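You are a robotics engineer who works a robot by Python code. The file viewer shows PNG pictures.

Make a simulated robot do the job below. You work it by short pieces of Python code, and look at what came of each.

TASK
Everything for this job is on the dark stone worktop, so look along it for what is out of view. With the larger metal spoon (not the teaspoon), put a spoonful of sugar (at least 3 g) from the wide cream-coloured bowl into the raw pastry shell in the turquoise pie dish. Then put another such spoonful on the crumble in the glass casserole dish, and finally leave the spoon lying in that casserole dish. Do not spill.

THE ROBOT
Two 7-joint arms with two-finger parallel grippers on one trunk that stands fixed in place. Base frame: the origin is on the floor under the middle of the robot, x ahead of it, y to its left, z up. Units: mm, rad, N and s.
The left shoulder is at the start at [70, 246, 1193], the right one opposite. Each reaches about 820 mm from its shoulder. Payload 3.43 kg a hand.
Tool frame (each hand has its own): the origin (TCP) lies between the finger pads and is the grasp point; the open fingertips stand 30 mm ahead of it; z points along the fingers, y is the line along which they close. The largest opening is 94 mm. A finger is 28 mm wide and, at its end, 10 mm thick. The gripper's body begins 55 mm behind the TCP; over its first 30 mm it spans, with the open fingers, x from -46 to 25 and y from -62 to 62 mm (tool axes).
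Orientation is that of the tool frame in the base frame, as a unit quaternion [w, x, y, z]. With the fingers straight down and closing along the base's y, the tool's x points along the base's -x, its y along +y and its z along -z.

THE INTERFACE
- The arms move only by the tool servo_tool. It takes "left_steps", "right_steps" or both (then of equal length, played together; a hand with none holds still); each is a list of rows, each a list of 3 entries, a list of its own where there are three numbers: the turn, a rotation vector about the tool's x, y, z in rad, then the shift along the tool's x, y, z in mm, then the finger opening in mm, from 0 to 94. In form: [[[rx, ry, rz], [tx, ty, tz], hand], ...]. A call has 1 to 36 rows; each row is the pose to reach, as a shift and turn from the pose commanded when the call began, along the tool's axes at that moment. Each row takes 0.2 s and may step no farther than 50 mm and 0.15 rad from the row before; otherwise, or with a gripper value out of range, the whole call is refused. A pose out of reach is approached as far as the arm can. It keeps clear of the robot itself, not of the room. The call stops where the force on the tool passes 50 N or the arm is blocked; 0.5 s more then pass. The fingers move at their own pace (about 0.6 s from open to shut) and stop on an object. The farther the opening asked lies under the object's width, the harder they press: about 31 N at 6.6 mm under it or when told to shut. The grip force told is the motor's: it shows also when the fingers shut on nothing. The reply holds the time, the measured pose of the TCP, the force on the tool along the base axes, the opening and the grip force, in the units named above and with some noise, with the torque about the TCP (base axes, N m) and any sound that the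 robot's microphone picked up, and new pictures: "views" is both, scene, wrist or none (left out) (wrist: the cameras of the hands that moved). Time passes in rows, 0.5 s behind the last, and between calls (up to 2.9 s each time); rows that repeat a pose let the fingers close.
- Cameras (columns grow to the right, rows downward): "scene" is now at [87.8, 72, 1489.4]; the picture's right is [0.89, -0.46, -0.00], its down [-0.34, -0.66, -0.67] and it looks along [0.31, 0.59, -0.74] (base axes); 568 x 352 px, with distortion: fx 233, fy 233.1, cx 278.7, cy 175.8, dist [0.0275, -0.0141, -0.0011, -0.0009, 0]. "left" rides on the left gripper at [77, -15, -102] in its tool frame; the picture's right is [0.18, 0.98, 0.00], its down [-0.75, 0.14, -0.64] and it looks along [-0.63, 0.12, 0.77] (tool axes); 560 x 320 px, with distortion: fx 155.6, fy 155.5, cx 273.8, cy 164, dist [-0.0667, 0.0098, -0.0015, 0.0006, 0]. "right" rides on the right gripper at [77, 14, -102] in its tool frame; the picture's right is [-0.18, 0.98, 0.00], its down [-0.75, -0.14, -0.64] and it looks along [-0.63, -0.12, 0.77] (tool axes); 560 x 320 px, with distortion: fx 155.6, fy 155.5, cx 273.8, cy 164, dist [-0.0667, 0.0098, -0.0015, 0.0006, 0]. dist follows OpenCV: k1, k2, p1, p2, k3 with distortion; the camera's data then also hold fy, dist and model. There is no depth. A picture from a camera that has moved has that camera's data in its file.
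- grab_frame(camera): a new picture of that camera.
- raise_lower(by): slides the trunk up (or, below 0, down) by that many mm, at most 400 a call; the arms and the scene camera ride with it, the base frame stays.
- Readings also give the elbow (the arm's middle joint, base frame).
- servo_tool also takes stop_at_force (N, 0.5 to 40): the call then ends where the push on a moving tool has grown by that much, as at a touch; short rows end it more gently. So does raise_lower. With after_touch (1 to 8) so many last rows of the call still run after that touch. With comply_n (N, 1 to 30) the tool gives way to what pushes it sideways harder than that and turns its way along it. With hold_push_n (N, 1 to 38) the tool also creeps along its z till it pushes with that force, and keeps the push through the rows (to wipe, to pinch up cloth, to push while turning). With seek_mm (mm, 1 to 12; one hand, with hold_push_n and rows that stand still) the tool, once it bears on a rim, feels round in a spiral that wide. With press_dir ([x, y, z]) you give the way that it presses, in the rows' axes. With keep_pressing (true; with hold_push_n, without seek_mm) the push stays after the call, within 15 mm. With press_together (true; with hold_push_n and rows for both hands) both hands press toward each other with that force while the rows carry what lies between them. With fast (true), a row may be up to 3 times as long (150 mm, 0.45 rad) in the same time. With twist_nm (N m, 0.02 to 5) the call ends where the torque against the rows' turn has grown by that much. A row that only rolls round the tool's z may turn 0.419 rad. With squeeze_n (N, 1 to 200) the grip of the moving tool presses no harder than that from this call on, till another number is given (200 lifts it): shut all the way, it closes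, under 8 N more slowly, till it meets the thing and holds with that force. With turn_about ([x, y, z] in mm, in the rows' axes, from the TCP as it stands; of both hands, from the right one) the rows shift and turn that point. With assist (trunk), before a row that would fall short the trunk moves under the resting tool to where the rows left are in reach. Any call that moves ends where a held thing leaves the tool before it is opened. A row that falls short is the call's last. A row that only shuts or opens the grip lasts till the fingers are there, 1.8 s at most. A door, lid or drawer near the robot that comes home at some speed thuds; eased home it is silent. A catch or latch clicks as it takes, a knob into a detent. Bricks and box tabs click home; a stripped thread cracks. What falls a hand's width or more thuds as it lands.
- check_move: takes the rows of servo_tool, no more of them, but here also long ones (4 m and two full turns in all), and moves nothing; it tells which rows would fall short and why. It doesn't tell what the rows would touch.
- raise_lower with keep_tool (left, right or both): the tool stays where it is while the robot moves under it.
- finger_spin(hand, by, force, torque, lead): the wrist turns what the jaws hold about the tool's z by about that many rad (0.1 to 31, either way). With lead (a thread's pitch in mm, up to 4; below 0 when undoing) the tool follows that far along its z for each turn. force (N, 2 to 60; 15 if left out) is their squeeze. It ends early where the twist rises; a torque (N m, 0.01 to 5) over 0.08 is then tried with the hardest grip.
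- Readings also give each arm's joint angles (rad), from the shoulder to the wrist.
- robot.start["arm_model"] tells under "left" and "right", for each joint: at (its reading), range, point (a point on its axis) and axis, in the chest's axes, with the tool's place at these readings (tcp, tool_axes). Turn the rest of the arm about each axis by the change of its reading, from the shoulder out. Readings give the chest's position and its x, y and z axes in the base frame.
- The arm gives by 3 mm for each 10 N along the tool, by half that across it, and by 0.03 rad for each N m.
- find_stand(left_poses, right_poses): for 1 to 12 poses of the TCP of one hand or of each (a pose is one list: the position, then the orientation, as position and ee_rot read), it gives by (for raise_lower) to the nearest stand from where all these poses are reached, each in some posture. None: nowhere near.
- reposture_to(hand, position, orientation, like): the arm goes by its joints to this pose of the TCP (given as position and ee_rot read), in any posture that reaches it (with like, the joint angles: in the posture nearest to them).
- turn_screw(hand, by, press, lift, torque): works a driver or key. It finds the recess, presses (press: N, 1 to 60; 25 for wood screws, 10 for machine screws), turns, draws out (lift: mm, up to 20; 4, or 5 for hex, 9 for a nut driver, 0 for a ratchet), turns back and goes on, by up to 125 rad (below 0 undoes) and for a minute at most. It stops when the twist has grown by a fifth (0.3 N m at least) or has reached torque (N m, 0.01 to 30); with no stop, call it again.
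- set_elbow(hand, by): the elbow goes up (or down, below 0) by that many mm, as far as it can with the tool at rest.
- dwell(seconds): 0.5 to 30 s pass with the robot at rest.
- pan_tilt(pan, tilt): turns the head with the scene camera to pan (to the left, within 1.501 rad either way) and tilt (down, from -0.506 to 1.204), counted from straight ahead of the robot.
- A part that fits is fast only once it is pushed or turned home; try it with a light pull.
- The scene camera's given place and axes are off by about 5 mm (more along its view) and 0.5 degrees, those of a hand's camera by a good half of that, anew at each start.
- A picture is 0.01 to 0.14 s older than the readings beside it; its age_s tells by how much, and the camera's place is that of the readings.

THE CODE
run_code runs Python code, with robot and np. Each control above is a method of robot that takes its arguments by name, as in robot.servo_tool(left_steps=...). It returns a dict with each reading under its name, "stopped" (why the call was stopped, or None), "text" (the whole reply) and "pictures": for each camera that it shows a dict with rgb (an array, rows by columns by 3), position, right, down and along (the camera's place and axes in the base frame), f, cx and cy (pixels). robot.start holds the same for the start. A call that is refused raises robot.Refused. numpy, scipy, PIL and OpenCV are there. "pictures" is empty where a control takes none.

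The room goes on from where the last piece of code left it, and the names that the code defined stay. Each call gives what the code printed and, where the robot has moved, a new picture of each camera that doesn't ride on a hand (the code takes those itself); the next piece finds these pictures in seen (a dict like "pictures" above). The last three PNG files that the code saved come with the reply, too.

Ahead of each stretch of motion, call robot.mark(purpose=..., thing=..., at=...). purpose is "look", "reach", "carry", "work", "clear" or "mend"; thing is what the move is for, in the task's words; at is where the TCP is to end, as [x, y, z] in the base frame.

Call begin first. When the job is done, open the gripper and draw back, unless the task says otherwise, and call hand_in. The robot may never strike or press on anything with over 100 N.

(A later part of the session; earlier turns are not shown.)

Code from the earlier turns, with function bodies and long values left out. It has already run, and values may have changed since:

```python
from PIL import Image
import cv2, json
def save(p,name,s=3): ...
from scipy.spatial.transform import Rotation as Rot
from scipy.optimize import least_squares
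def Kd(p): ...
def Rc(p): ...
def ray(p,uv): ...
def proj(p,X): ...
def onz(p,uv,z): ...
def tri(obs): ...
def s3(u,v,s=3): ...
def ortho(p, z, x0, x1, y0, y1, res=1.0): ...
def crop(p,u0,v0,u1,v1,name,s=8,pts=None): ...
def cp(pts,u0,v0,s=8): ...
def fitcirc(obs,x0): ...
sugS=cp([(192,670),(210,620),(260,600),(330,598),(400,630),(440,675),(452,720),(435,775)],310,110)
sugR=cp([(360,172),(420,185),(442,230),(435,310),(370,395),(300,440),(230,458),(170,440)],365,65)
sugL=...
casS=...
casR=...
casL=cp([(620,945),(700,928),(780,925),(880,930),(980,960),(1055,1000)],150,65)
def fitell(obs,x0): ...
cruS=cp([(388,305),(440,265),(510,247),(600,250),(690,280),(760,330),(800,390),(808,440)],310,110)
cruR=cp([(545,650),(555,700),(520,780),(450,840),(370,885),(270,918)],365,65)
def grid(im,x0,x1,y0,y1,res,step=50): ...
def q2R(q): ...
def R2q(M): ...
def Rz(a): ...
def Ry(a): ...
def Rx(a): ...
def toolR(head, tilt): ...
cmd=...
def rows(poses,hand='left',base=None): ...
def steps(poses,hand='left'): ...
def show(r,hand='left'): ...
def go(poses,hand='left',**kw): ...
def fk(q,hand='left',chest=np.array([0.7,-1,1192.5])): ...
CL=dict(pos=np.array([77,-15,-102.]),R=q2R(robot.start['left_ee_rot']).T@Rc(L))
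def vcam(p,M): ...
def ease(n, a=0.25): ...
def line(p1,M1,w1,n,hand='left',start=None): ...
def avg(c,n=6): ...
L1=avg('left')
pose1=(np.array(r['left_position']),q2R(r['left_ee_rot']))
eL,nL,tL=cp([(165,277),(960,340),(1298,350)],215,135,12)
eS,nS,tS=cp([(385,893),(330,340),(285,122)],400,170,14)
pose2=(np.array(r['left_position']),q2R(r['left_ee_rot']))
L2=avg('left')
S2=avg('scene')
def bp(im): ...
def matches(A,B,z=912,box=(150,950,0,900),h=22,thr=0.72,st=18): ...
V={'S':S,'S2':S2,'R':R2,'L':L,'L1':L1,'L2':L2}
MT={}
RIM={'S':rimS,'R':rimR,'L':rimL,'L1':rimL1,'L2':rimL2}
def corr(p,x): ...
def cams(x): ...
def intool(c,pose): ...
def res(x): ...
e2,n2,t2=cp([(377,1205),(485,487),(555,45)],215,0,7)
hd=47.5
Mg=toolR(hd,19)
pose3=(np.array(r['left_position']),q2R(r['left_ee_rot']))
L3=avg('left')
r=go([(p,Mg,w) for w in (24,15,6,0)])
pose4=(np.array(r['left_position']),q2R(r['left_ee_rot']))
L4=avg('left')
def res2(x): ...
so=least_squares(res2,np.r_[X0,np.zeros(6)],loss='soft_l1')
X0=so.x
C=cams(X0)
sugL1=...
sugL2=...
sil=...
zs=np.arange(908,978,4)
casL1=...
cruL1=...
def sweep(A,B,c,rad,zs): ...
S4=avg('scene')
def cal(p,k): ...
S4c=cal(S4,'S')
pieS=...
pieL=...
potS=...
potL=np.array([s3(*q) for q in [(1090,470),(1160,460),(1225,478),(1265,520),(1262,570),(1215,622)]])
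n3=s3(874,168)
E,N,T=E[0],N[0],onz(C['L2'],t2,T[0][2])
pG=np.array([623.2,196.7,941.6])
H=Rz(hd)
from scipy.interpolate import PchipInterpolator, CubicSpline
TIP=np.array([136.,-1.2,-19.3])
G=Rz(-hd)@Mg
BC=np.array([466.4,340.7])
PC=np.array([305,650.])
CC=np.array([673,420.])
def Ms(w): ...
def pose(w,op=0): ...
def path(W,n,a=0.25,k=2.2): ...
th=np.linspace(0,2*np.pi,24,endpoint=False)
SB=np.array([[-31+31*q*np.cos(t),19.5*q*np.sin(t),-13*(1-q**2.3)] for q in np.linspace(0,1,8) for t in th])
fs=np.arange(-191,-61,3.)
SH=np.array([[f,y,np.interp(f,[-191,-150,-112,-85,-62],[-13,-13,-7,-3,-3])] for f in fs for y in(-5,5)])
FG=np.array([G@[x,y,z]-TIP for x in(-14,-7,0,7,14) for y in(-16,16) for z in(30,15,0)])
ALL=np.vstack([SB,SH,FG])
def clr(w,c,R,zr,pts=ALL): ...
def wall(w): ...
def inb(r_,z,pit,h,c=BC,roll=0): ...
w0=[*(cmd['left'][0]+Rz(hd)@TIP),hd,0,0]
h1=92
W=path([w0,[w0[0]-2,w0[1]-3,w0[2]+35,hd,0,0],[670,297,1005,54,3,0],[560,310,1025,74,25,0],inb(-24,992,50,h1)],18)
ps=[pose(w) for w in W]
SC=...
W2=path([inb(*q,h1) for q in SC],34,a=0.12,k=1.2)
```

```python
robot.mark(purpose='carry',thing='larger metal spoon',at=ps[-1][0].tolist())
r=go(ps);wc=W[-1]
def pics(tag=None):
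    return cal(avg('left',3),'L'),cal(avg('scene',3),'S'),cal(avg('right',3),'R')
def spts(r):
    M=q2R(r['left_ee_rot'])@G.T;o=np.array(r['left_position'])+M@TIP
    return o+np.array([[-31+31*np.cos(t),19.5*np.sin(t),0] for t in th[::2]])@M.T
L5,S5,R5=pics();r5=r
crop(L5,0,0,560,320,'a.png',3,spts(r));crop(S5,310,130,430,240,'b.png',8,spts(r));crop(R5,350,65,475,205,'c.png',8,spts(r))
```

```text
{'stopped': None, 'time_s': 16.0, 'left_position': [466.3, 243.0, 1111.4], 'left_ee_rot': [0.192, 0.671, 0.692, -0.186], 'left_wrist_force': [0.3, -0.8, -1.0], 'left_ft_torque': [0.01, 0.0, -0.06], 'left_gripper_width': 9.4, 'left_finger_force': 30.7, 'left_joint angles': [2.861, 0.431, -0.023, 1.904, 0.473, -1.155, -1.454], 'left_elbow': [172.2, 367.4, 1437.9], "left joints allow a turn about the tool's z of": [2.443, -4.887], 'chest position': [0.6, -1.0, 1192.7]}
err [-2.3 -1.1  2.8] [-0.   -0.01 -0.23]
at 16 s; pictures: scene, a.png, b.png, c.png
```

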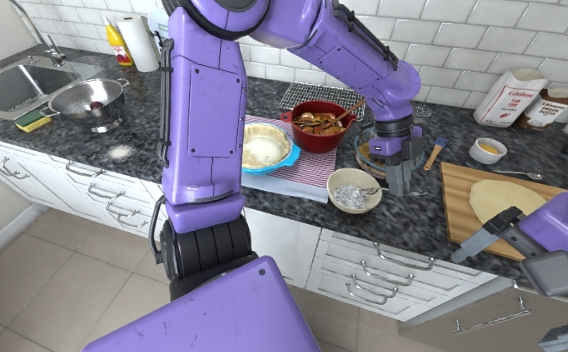

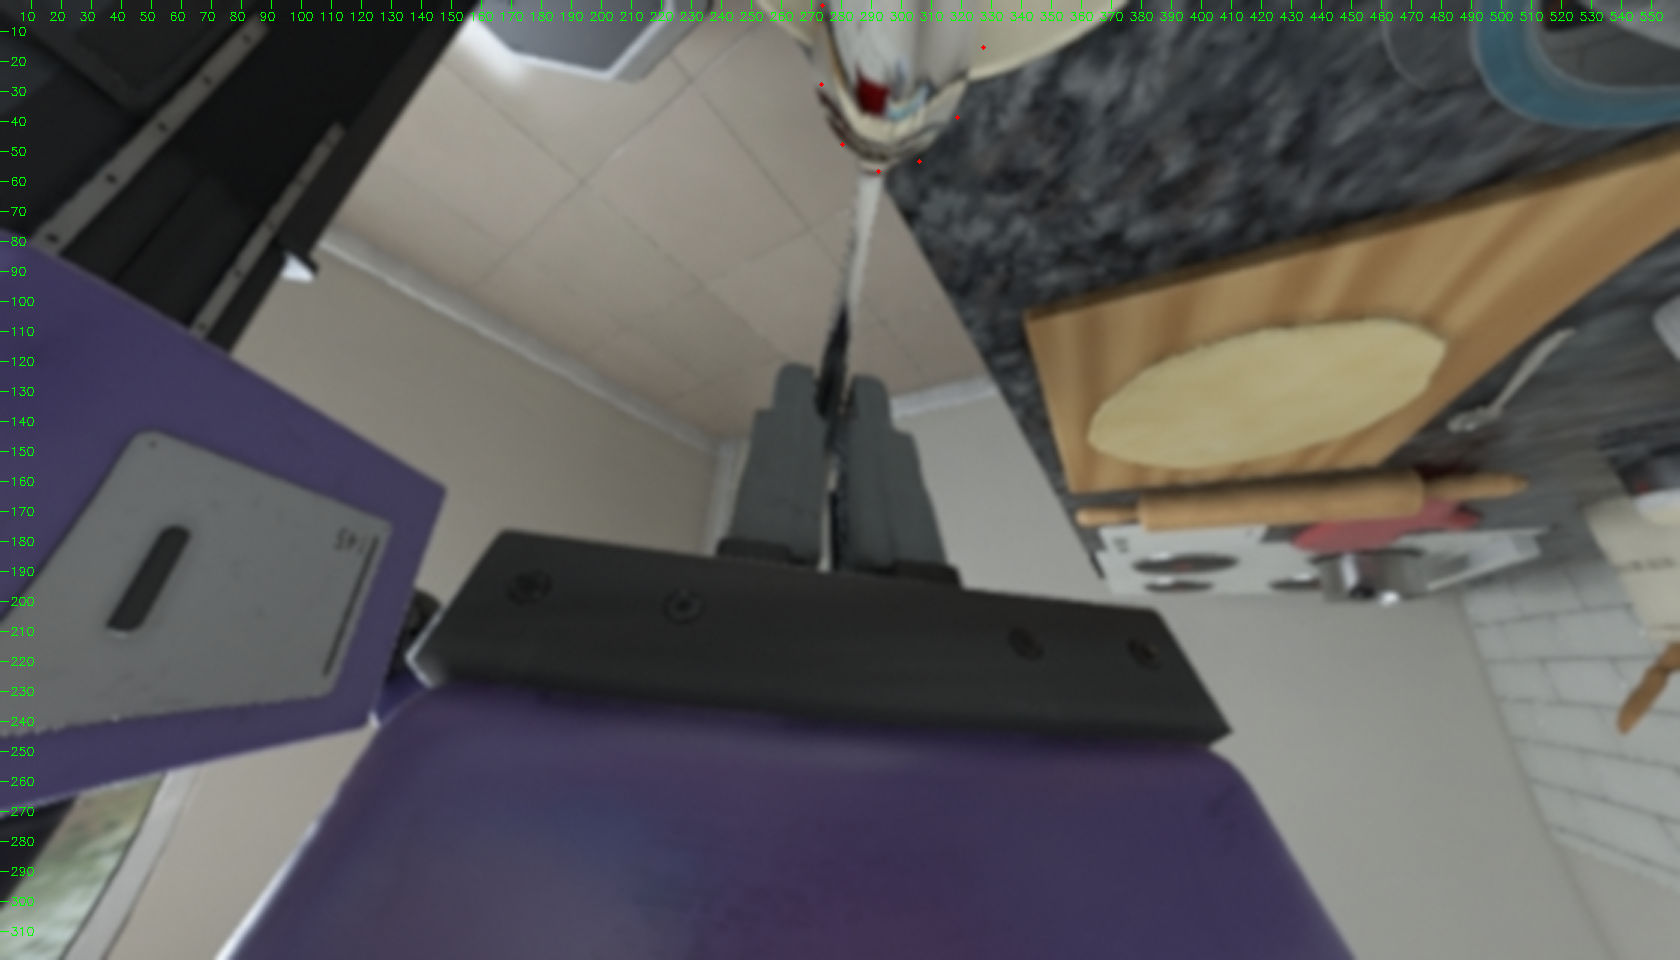

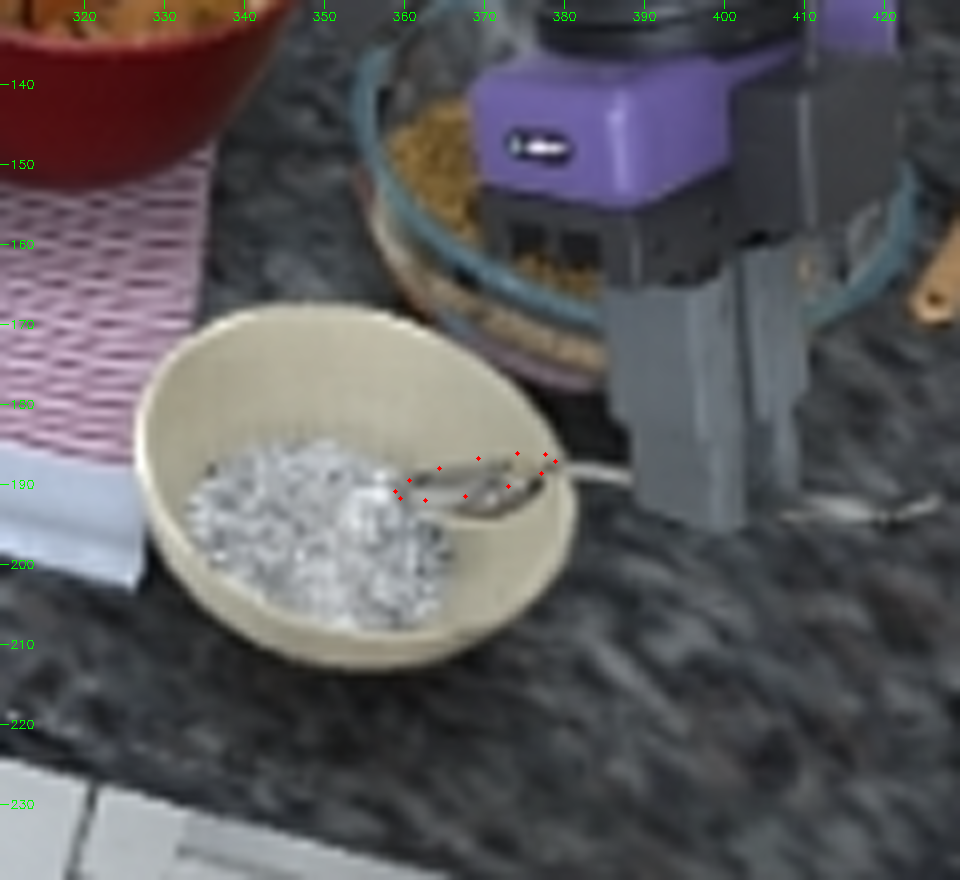

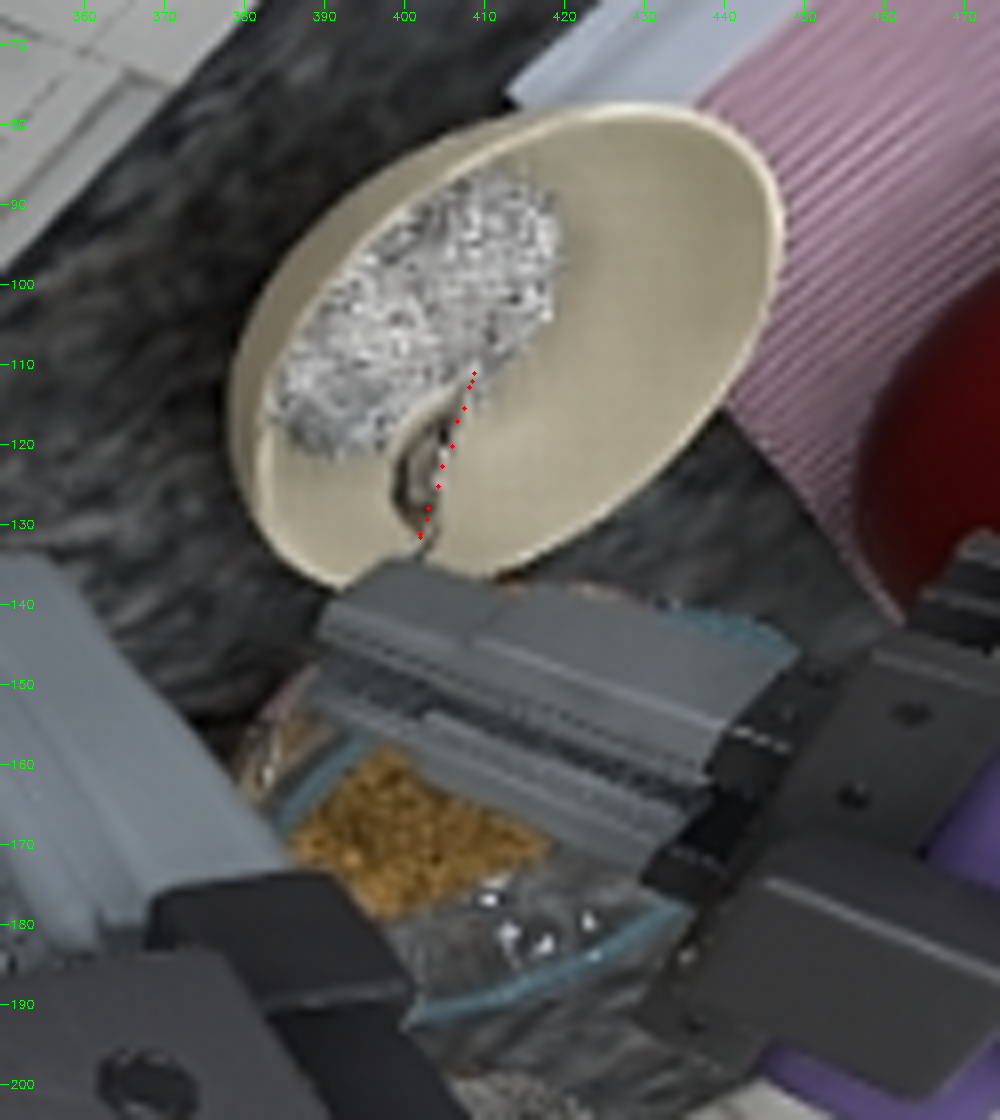

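```python
cl=[ps_[1].T@(c['position']-ps_[0]) for c,ps_ in((L1,pose1),(L2,pose2),(L3,pose3),(L4,pose4))];print(np.round(cl,1))
CL['pos']=np.mean(cl,0)
def now():
    c=robot.grab_frame(camera='left')['pictures']['left'];M=Rc(c)@CL['R'].T
    return c['position']-M@CL['pos'],M
p,M=now();print(p,p-cmd['left'][0],np.degrees(Rot.from_matrix(M@cmd['left'][1].T).as_rotvec()))
print(fk(r['left_joint angles'])[0])
```

```text
[[  79.8  -15.9 -101.1]
 [  78.2  -15.  -102.8]
 [  78.6  -14.1 -103. ]
 [  78.2  -14.3 -103.3]]
[ 465.49186615  241.47471367 1109.49254262] [-3.08135878 -2.60781687  0.90469749] [ 0.13569944 -0.10367517 -0.14446122]
[ 467.22798654  241.86010683 1109.73675778]
at 16 s; pictures: none, as the robot has not moved
```

```python
cmd['left'][0]=np.array([466.7,242.6,1109.8])
SC=[(-24,992,50),(-25,950,53),(-22,932,53),(-11,919.5,50),(3,916.8,45),(19,919.3,39),(34,926.5,32.3),(46,937,25.7),(54,952,18),(54,972,9.3),(45,999,0)]
W2=path([inb(*q,h1) for q in SC],36,a=0.12,k=1.2)
ps=[pose(w) for w in W2]
robot.mark(purpose='work',thing='sugar in the wide cream-coloured bowl',at=ps[-1][0].tolist())
r=go(ps,stop_at_force=6);wc=W2[-1]
L6,S6,R6=pics()
save(L6,'a.png');crop(S6,310,130,430,240,'b.png',8);crop(R6,350,65,475,205,'c.png',8)
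```

```text
{'stopped': None, 'time_s': 24.3, 'left_position': [468.8, 249.0, 1018.6], 'left_ee_rot': [-0.117, 0.685, 0.709, 0.115], 'left_wrist_force': [0.1, 0.6, -0.6], 'left_ft_torque': [-0.06, -0.02, -0.03], 'left_gripper_width': 9.4, 'left_finger_force': 30.6, 'left_joint angles': [2.66, -0.25, 0.028, 1.936, 0.065, -0.897, -1.037], 'left_elbow': [226.5, 174.8, 1428.9], "left joints allow a turn about the tool's z of": [3.665, -0.175], 'chest position': [0.6, -1.2, 1192.6]}
err [ 0.4 -0.7  0.3] [-0.1  -0.16 -0.05]
at 24 s; pictures: scene, a.png, b.png, c.png
```

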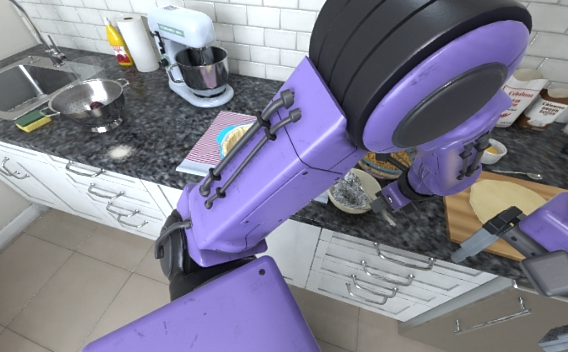

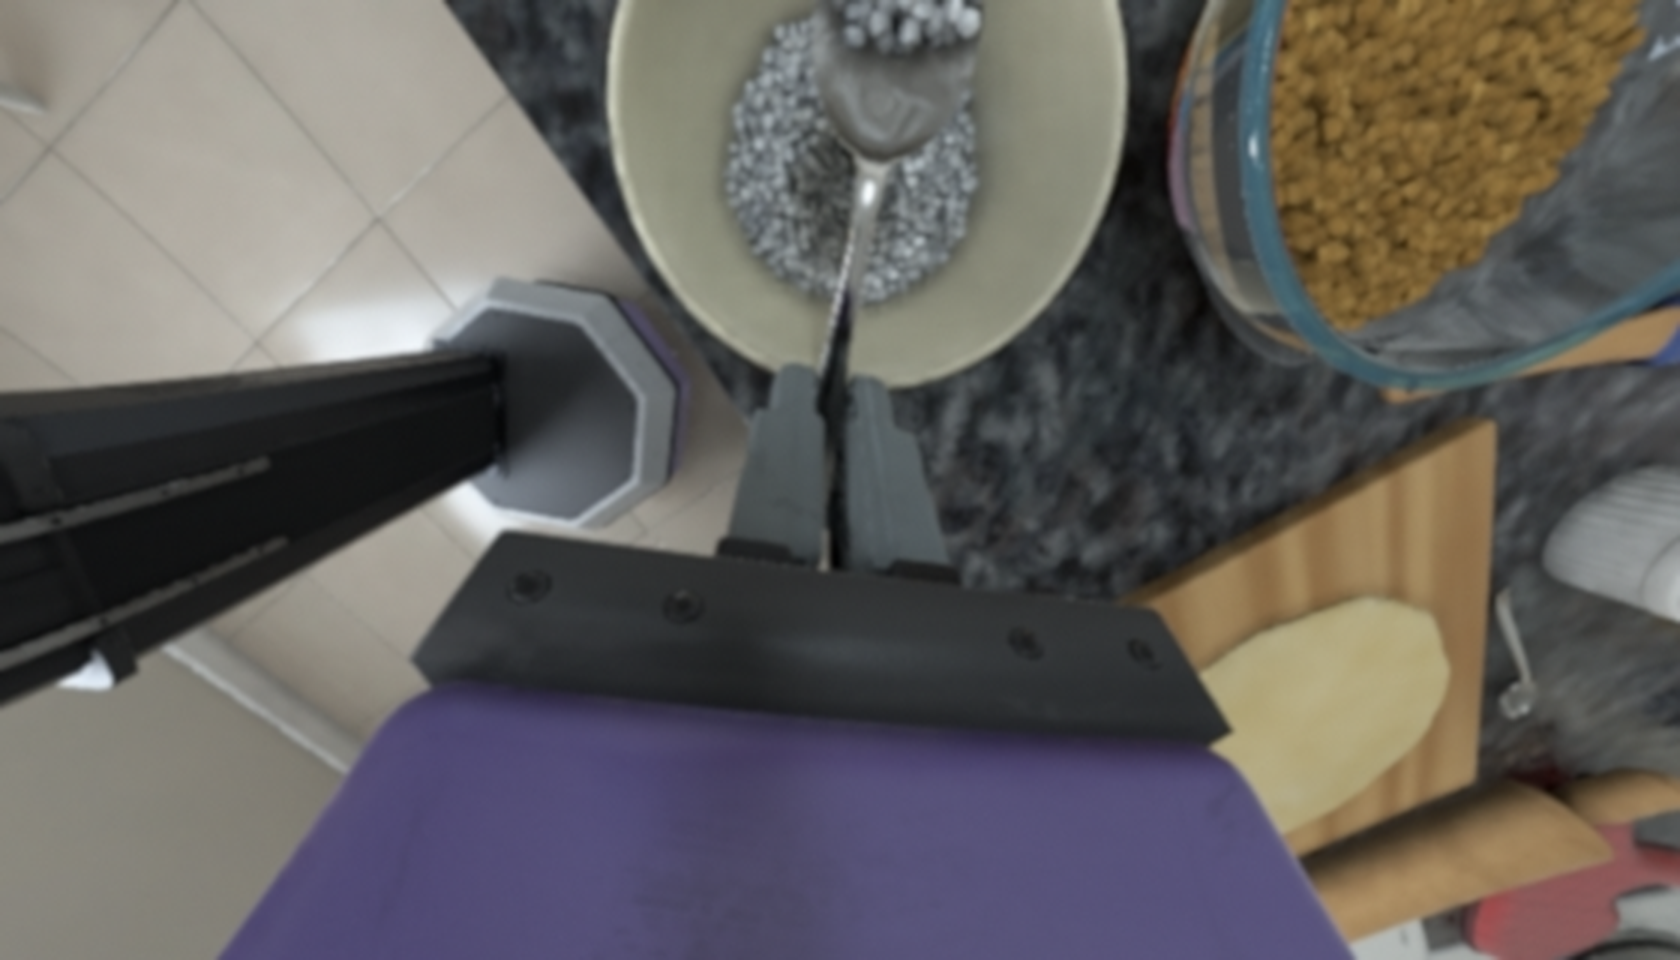

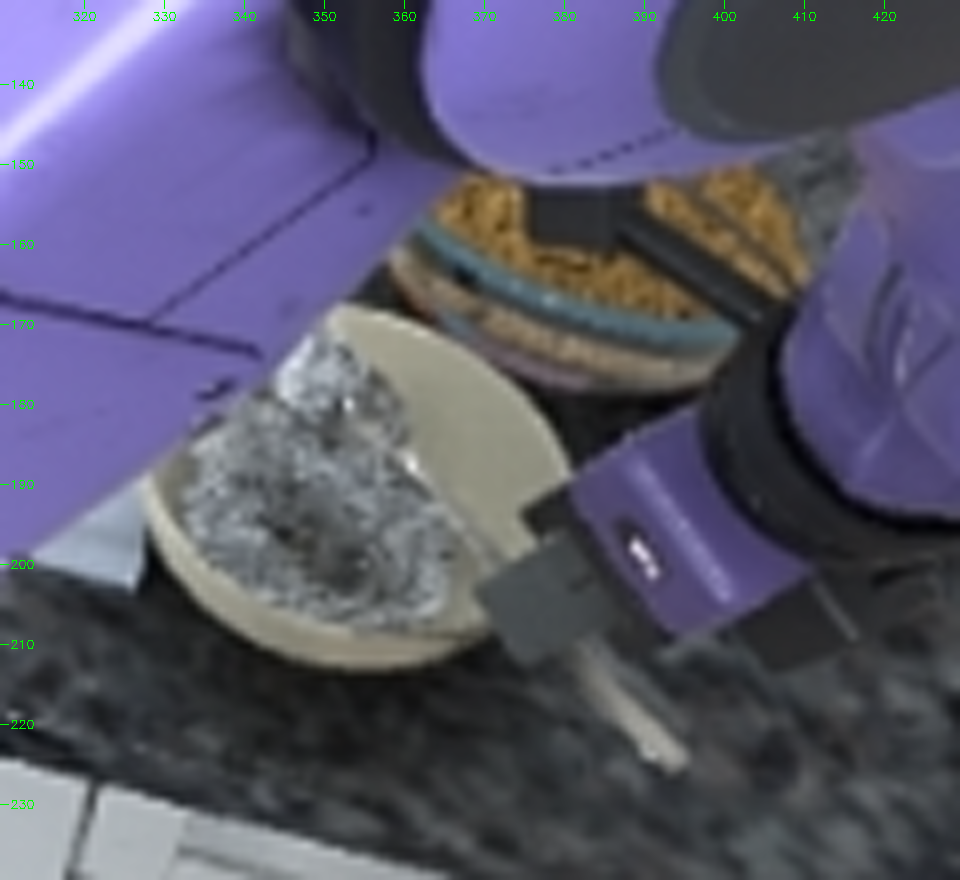

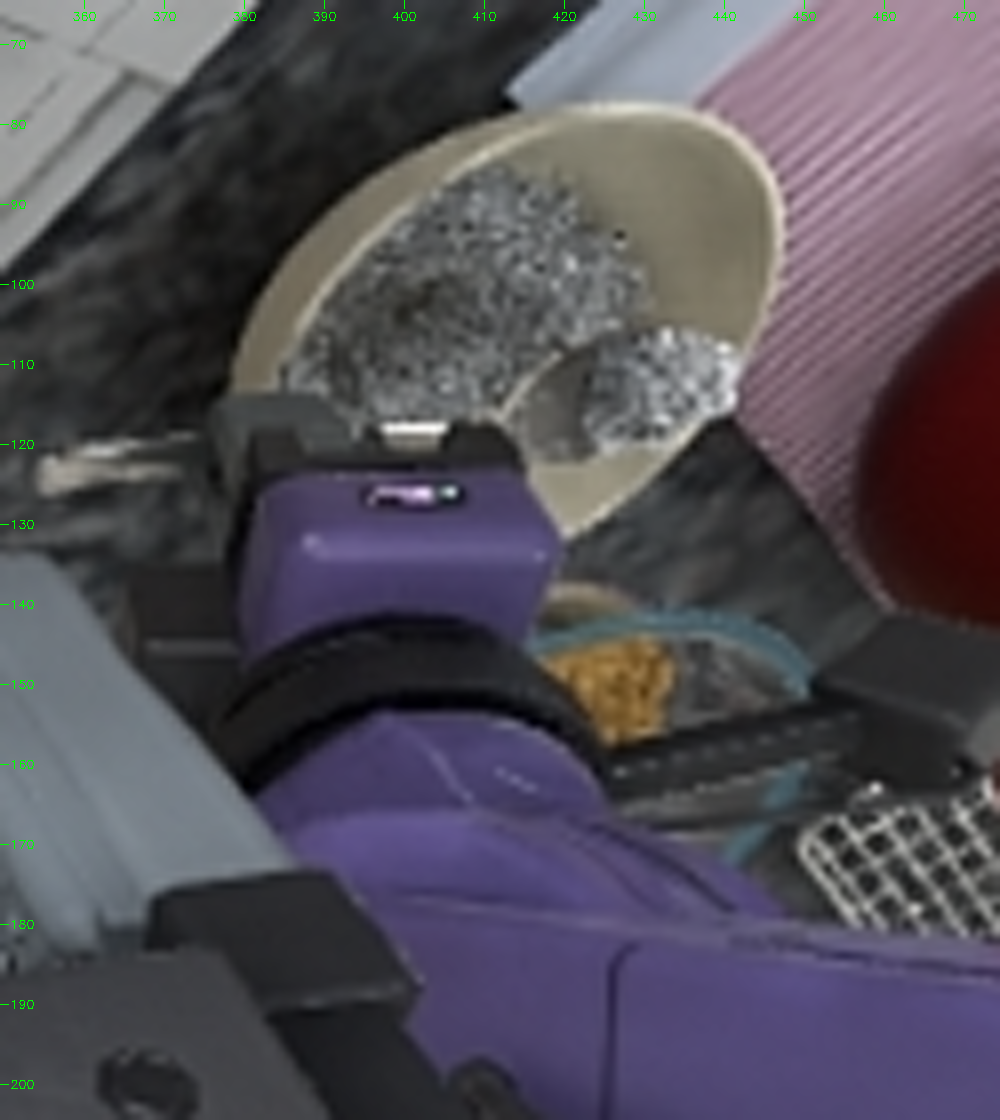

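```python
def sview(p,r,u=0,res=0.15):
    M=q2R(r['left_ee_rot'])@G.T;o=np.array(r['left_position'])+M@TIP
    F,Y=np.meshgrid(np.arange(20,-75,-res),np.arange(35,-35,-res),indexing='ij')
    uv=proj(p,o+np.c_[F.ravel(),Y.ravel(),np.full(F.size,u)]@M.T).reshape(*F.shape,2).astype(np.float32)
    im=cv2.remap(p['rgb'],uv[...,0],uv[...,1],cv2.INTER_CUBIC)
    for t in th: cv2.circle(im,(int((35-19.5*np.sin(t))/res),int((20+31-31*np.cos(t))/res)),2,(255,0,0),-1)
    cv2.line(im,(10,10),(10+int(10/res),10),(0,255,0),2)
    return im
r6=r
Image.fromarray(np.hstack([sview(p,r) for p in(L6,S6,R6)])).save('a.png')
box=(400,530,275,405)
Image.fromarray(np.hstack([grid(ortho(p,931,*box,res=0.2),*box,0.2,20) for p in (C['L1'],L6)])).save('b.png')
crop(L6,255,0,345,70,'c.png',12)
```

```text
at 24 s; pictures: a.png, b.png, c.png
```

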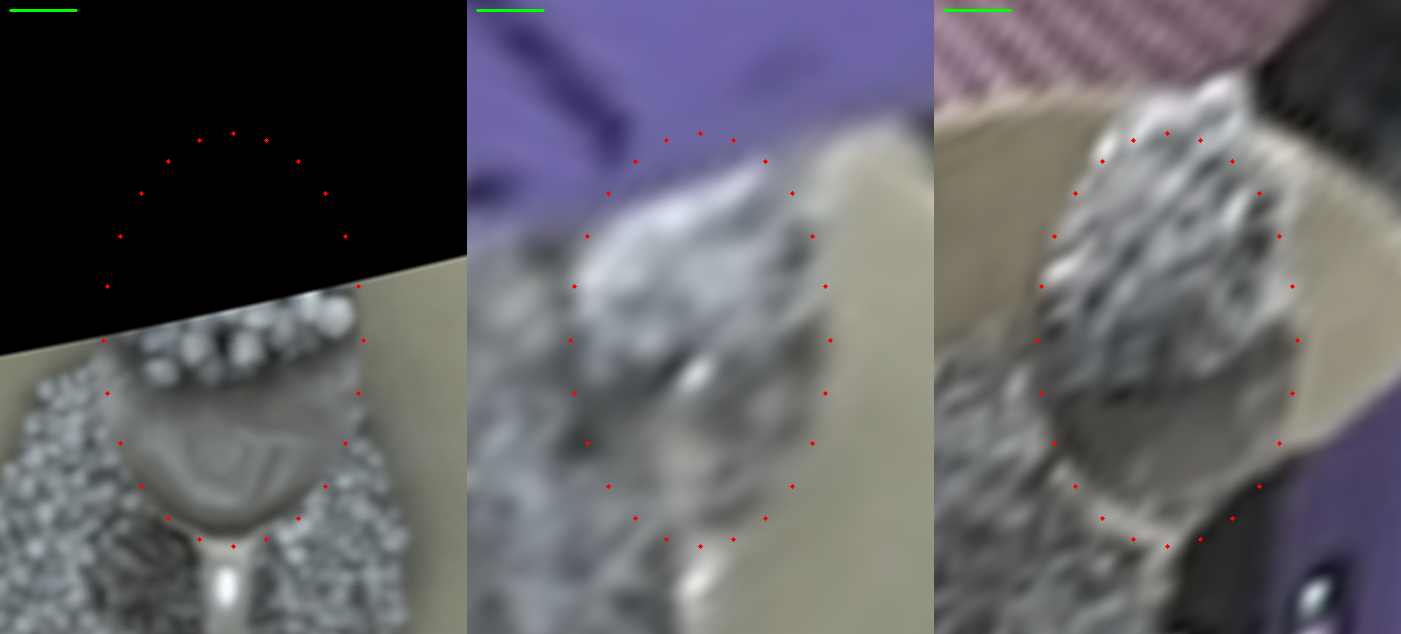

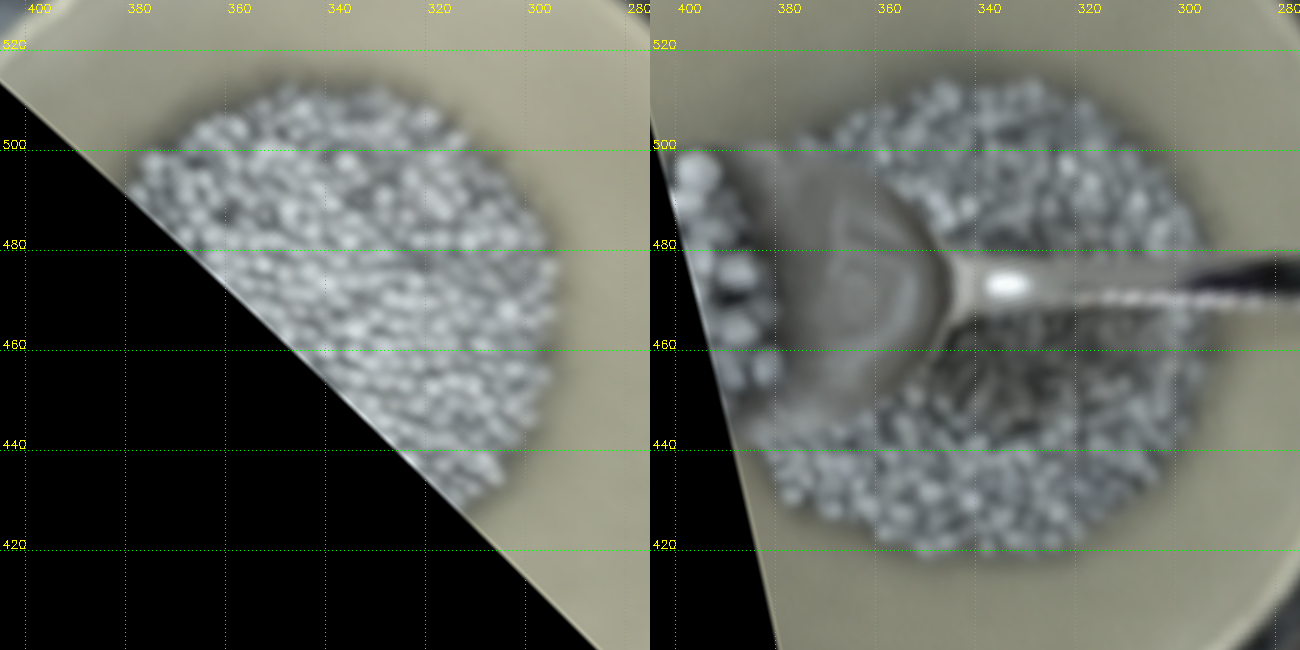

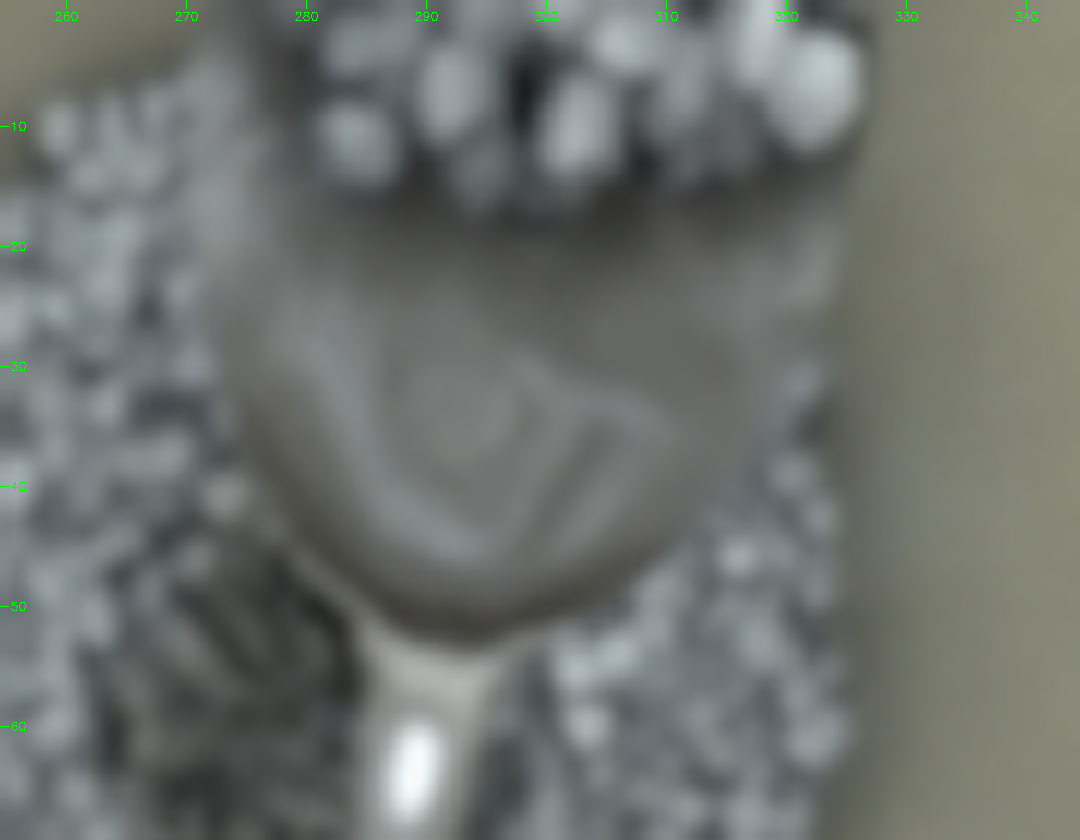

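```python
print('floor',sweep(S4c,C['L'],(320,650),45,np.arange(905,950)))
def ease(n,a=0.25):
    t=np.linspace(0,1,2001);x=np.minimum(1,np.minimum(t,1-t)/a);v=0.04+x*x*(3-2*x);s=np.cumsum(v);s=(s-s[0])/(s[-1]-s[0])
    return np.interp(np.arange(1,n+1)/n,t,s)
h2=102
W=path([wc,[448,414,1011,93,-1,0],[345,590,1010,100,-1,0],inb(15,992,3,h2,PC)],28,a=0.35)
ps=[pose(w) for w in W]
print([(s_[0],round(clr(w,BC,73.5,975)),round(clr(w,PC,110,970))) for w,s_ in zip(W,steps(ps))])
Wd=path([W[-1],inb(10,955,24,h2,PC),inb(2,943,45,h2,PC),inb(-8,945,66,h2,PC)],8)
print(robot.check_move(left_steps=rows(ps+[pose(w) for w in Wd]))['text'])
print(onz(S4c,s3(640,320),909),onz(S4c,s3(625,125),1180))
```

```text
floor (np.int64(923), np.float64(0.5))
[(0.8, 16, 199), (1.7, 16, 197), (3.3, 17, 194), (5.4, 18, 190), (7.8, 18, 183), (10.0, 20, 174), (12.2, 20, 162), (14.4, 20, 147), (16.0, 20, 131), (16.9, 20, 115), (17.1, 20, 99), (17.2, 20, 83), (17.3, 21, 68), (17.3, 20, 55), (17.3, 19, 43), (17.3, 19, 34), (17.2, 22, 28), (17.1, 33, 27), (17.0, 45, 29), (16.3, 59, 33), (14.9, 72, 31), (12.9, 83, 27), (10.6, 92, 24), (8.0, 100, 22), (5.6, 105, 21), (3.4, 108, 20), (1.7, 109, 20), (0.8, 110, 19)]
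every row is in reach
[ 261.63293327 1035.75364452  909.        ] [ 292.46696787  997.69494519 1180.        ]
at 24 s; pictures: scene
```

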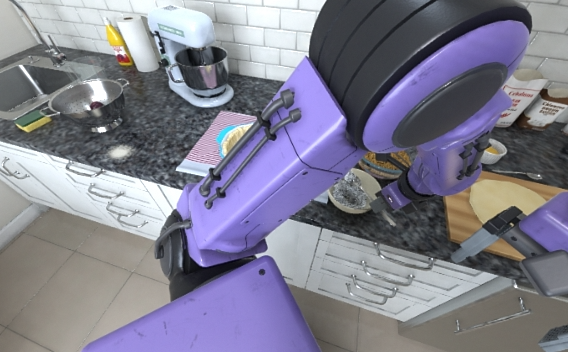

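```python
robot.mark(purpose='carry',thing='spoonful of sugar to the raw pastry shell',at=ps[-1][0].tolist())
r=go(ps);wc=W[-1]
L7,S7,R7=pics();r7=r
save(L7,'a.png');save(R7,'b.png')
Image.fromarray(np.hstack([sview(L6,r6),sview(L7,r7),sview(S7,r7)])).save('c.png')
```

```text
{'stopped': None, 'time_s': 30.3, 'left_position': [329.5, 531.5, 1017.4], 'left_ee_rot': [-0.107, 0.622, 0.771, 0.089], 'left_wrist_force': [-0.1, 0.5, -1.2], 'left_ft_torque': [-0.03, -0.03, 0.01], 'left_gripper_width': 9.5, 'left_finger_force': 30.8, 'left_joint angles': [2.871, 0.264, -0.675, 2.126, -0.36, -0.651, -1.473], 'left_elbow': [164.9, 340.1, 1454.8], "left joints allow a turn about the tool's z of": [1.745, -5.585], 'chest position': [0.4, -0.7, 1192.6]}
err [ 0.8 -1.1 -1. ] [ 0.04 -0.23  0.18]
at 30 s; pictures: scene, a.png, b.png, c.png
```

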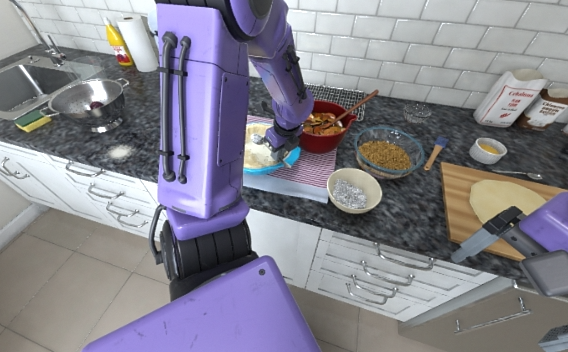

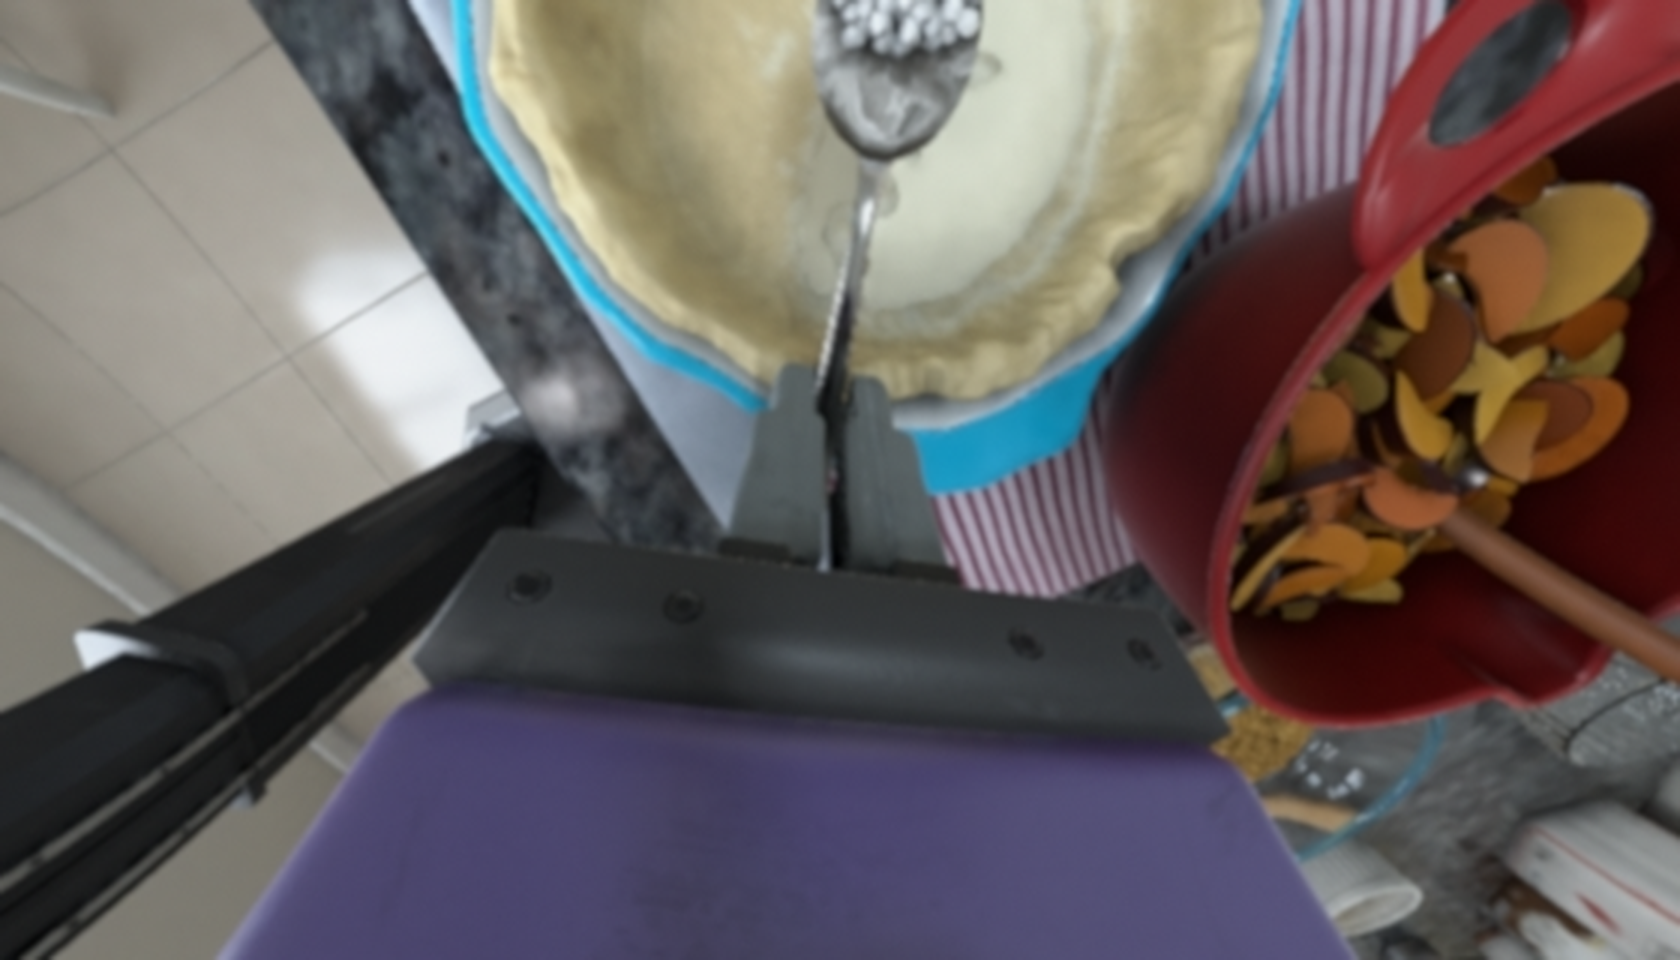

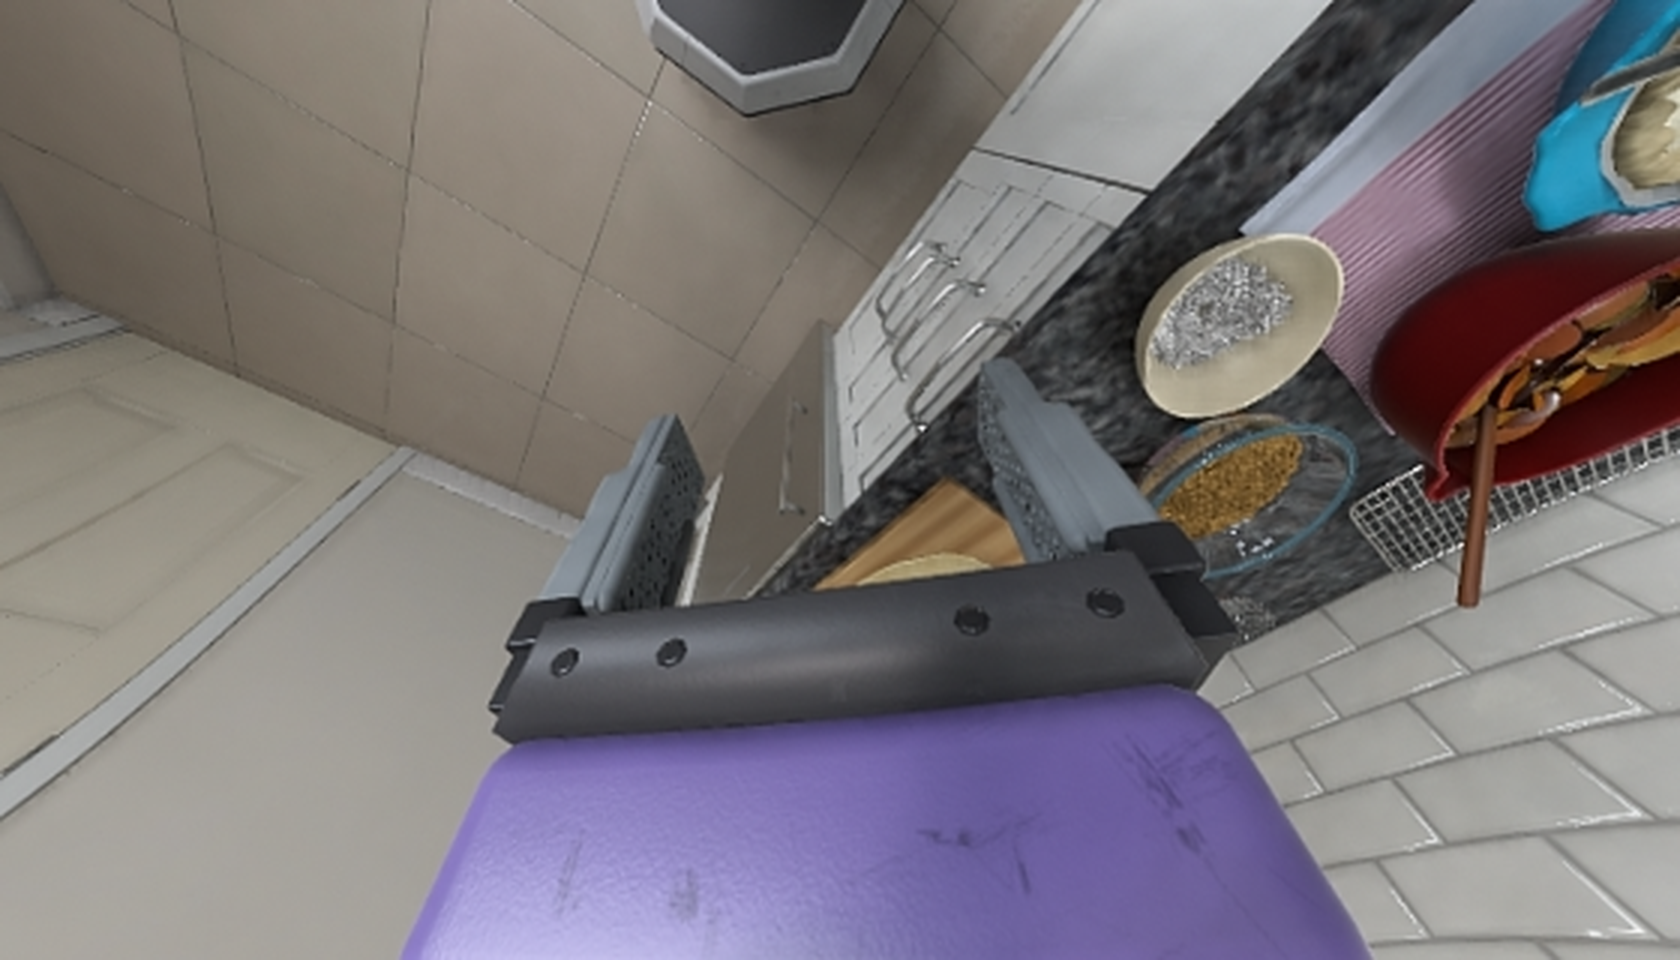

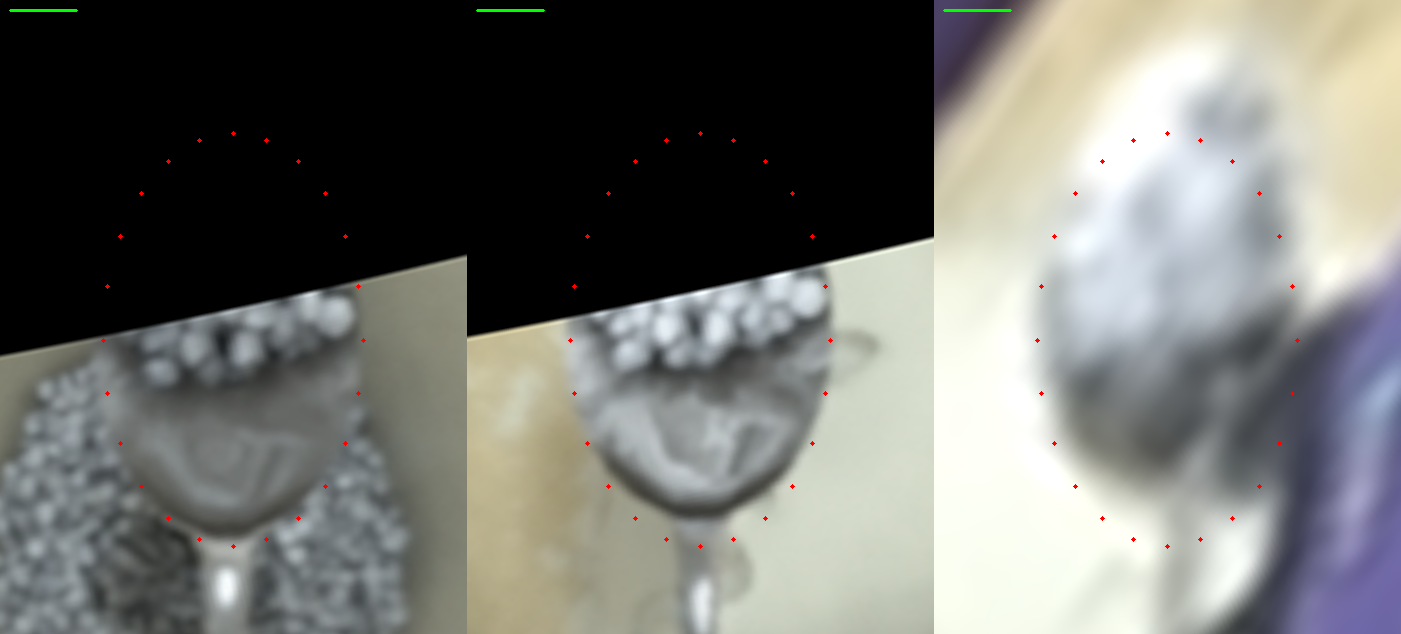

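```python
pieL7=np.array([s3(*q) for q in [(493,5),(492,75),(525,150),(580,240),(660,315),(740,365),(920,398),(1000,398),(1080,345),(1170,235),(1235,130),(1262,10)]])
print('pie',fitcirc([(S4c,pieS),(C['L'],pieL),(L7,pieL7)],[300,670,960,115]))
print('floor',tri([(L7,s3(988,68)),(C['L'],s3(1272,252))]),tri([(L7,s3(778,50)),(C['L'],s3(1328,82))]))
Wd=path([wc,inb(14,962,20,h2,PC),inb(8,945,42,h2,PC),inb(-4,946,68,h2,PC)],17,a=0.25)
ps=[pose(w) for w in Wd]
print([(s_,round(clr(w,PC,108,970))) for w,s_ in zip(Wd,steps(ps))])
print(robot.check_move(left_steps=rows(ps))['text'])
```

```text
pie (array([305.6, 652. , 966.4, 114.4]), np.float64(2.67))
floor (array([342.3, 666.2, 928.4]), [array([-1.4, -0. ]), array([-0.2,  1. ])]) (array([270.8, 645.2, 918.1]), [array([-0.5, -0.2]), array([-0.3,  0.5])])
[((0.2, 0.006), 20), ((0.6, 0.022), 19), ((1.5, 0.046), 19), ((2.9, 0.068), 20), ((4.5, 0.078), 22), ((6.0, 0.081), 26), ((7.0, 0.086), 31), ((7.7, 0.091), 36), ((8.8, 0.093), 43), ((10.2, 0.094), 51), ((11.3, 0.093), 60), ((11.1, 0.094), 68), ((10.9, 0.095), 75), ((9.8, 0.087), 77), ((6.8, 0.062), 78), ((3.4, 0.031), 78), ((0.9, 0.008), 78)]
every row is in reach
at 30 s; pictures: scene
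```

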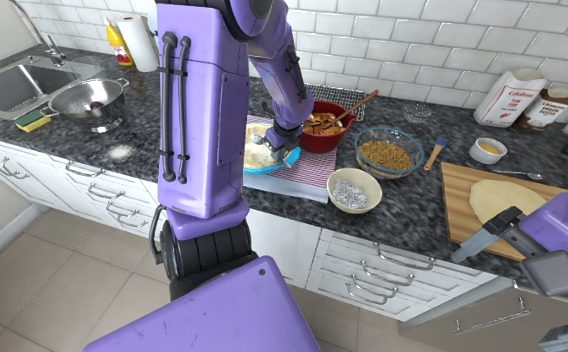

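```python
robot.mark(purpose='work',thing='spoonful of sugar into the raw pastry shell',at=ps[-1][0].tolist())
r=go(ps);wc=Wd[-1]
L8,S8,R8=pics();r8=r
save(L8,'a.png');crop(S8,205,85,385,220,'b.png',8);crop(R8,365,65,460,145,'c.png',12)
```

```text
{'stopped': None, 'time_s': 34.0, 'left_position': [311.5, 615.1, 1079.0], 'left_ee_rot': [0.323, 0.572, 0.708, -0.26], 'left_wrist_force': [-0.1, -1.0, -0.6], 'left_ft_torque': [0.02, -0.04, -0.05], 'left_gripper_width': 9.4, 'left_finger_force': 30.9, 'left_joint angles': [2.756, 0.852, -0.948, 1.19, 1.148, -2.187, -1.799], 'left_elbow': [151.4, 478.1, 1345.6], "left joints allow a turn about the tool's z of": [1.222, -4.887], 'chest position': [0.7, -0.9, 1192.3]}
err [-0.   1.6 -0.3] [ 0.03 -0.07  0.17]
at 34 s; pictures: scene, a.png, b.png, c.png
```

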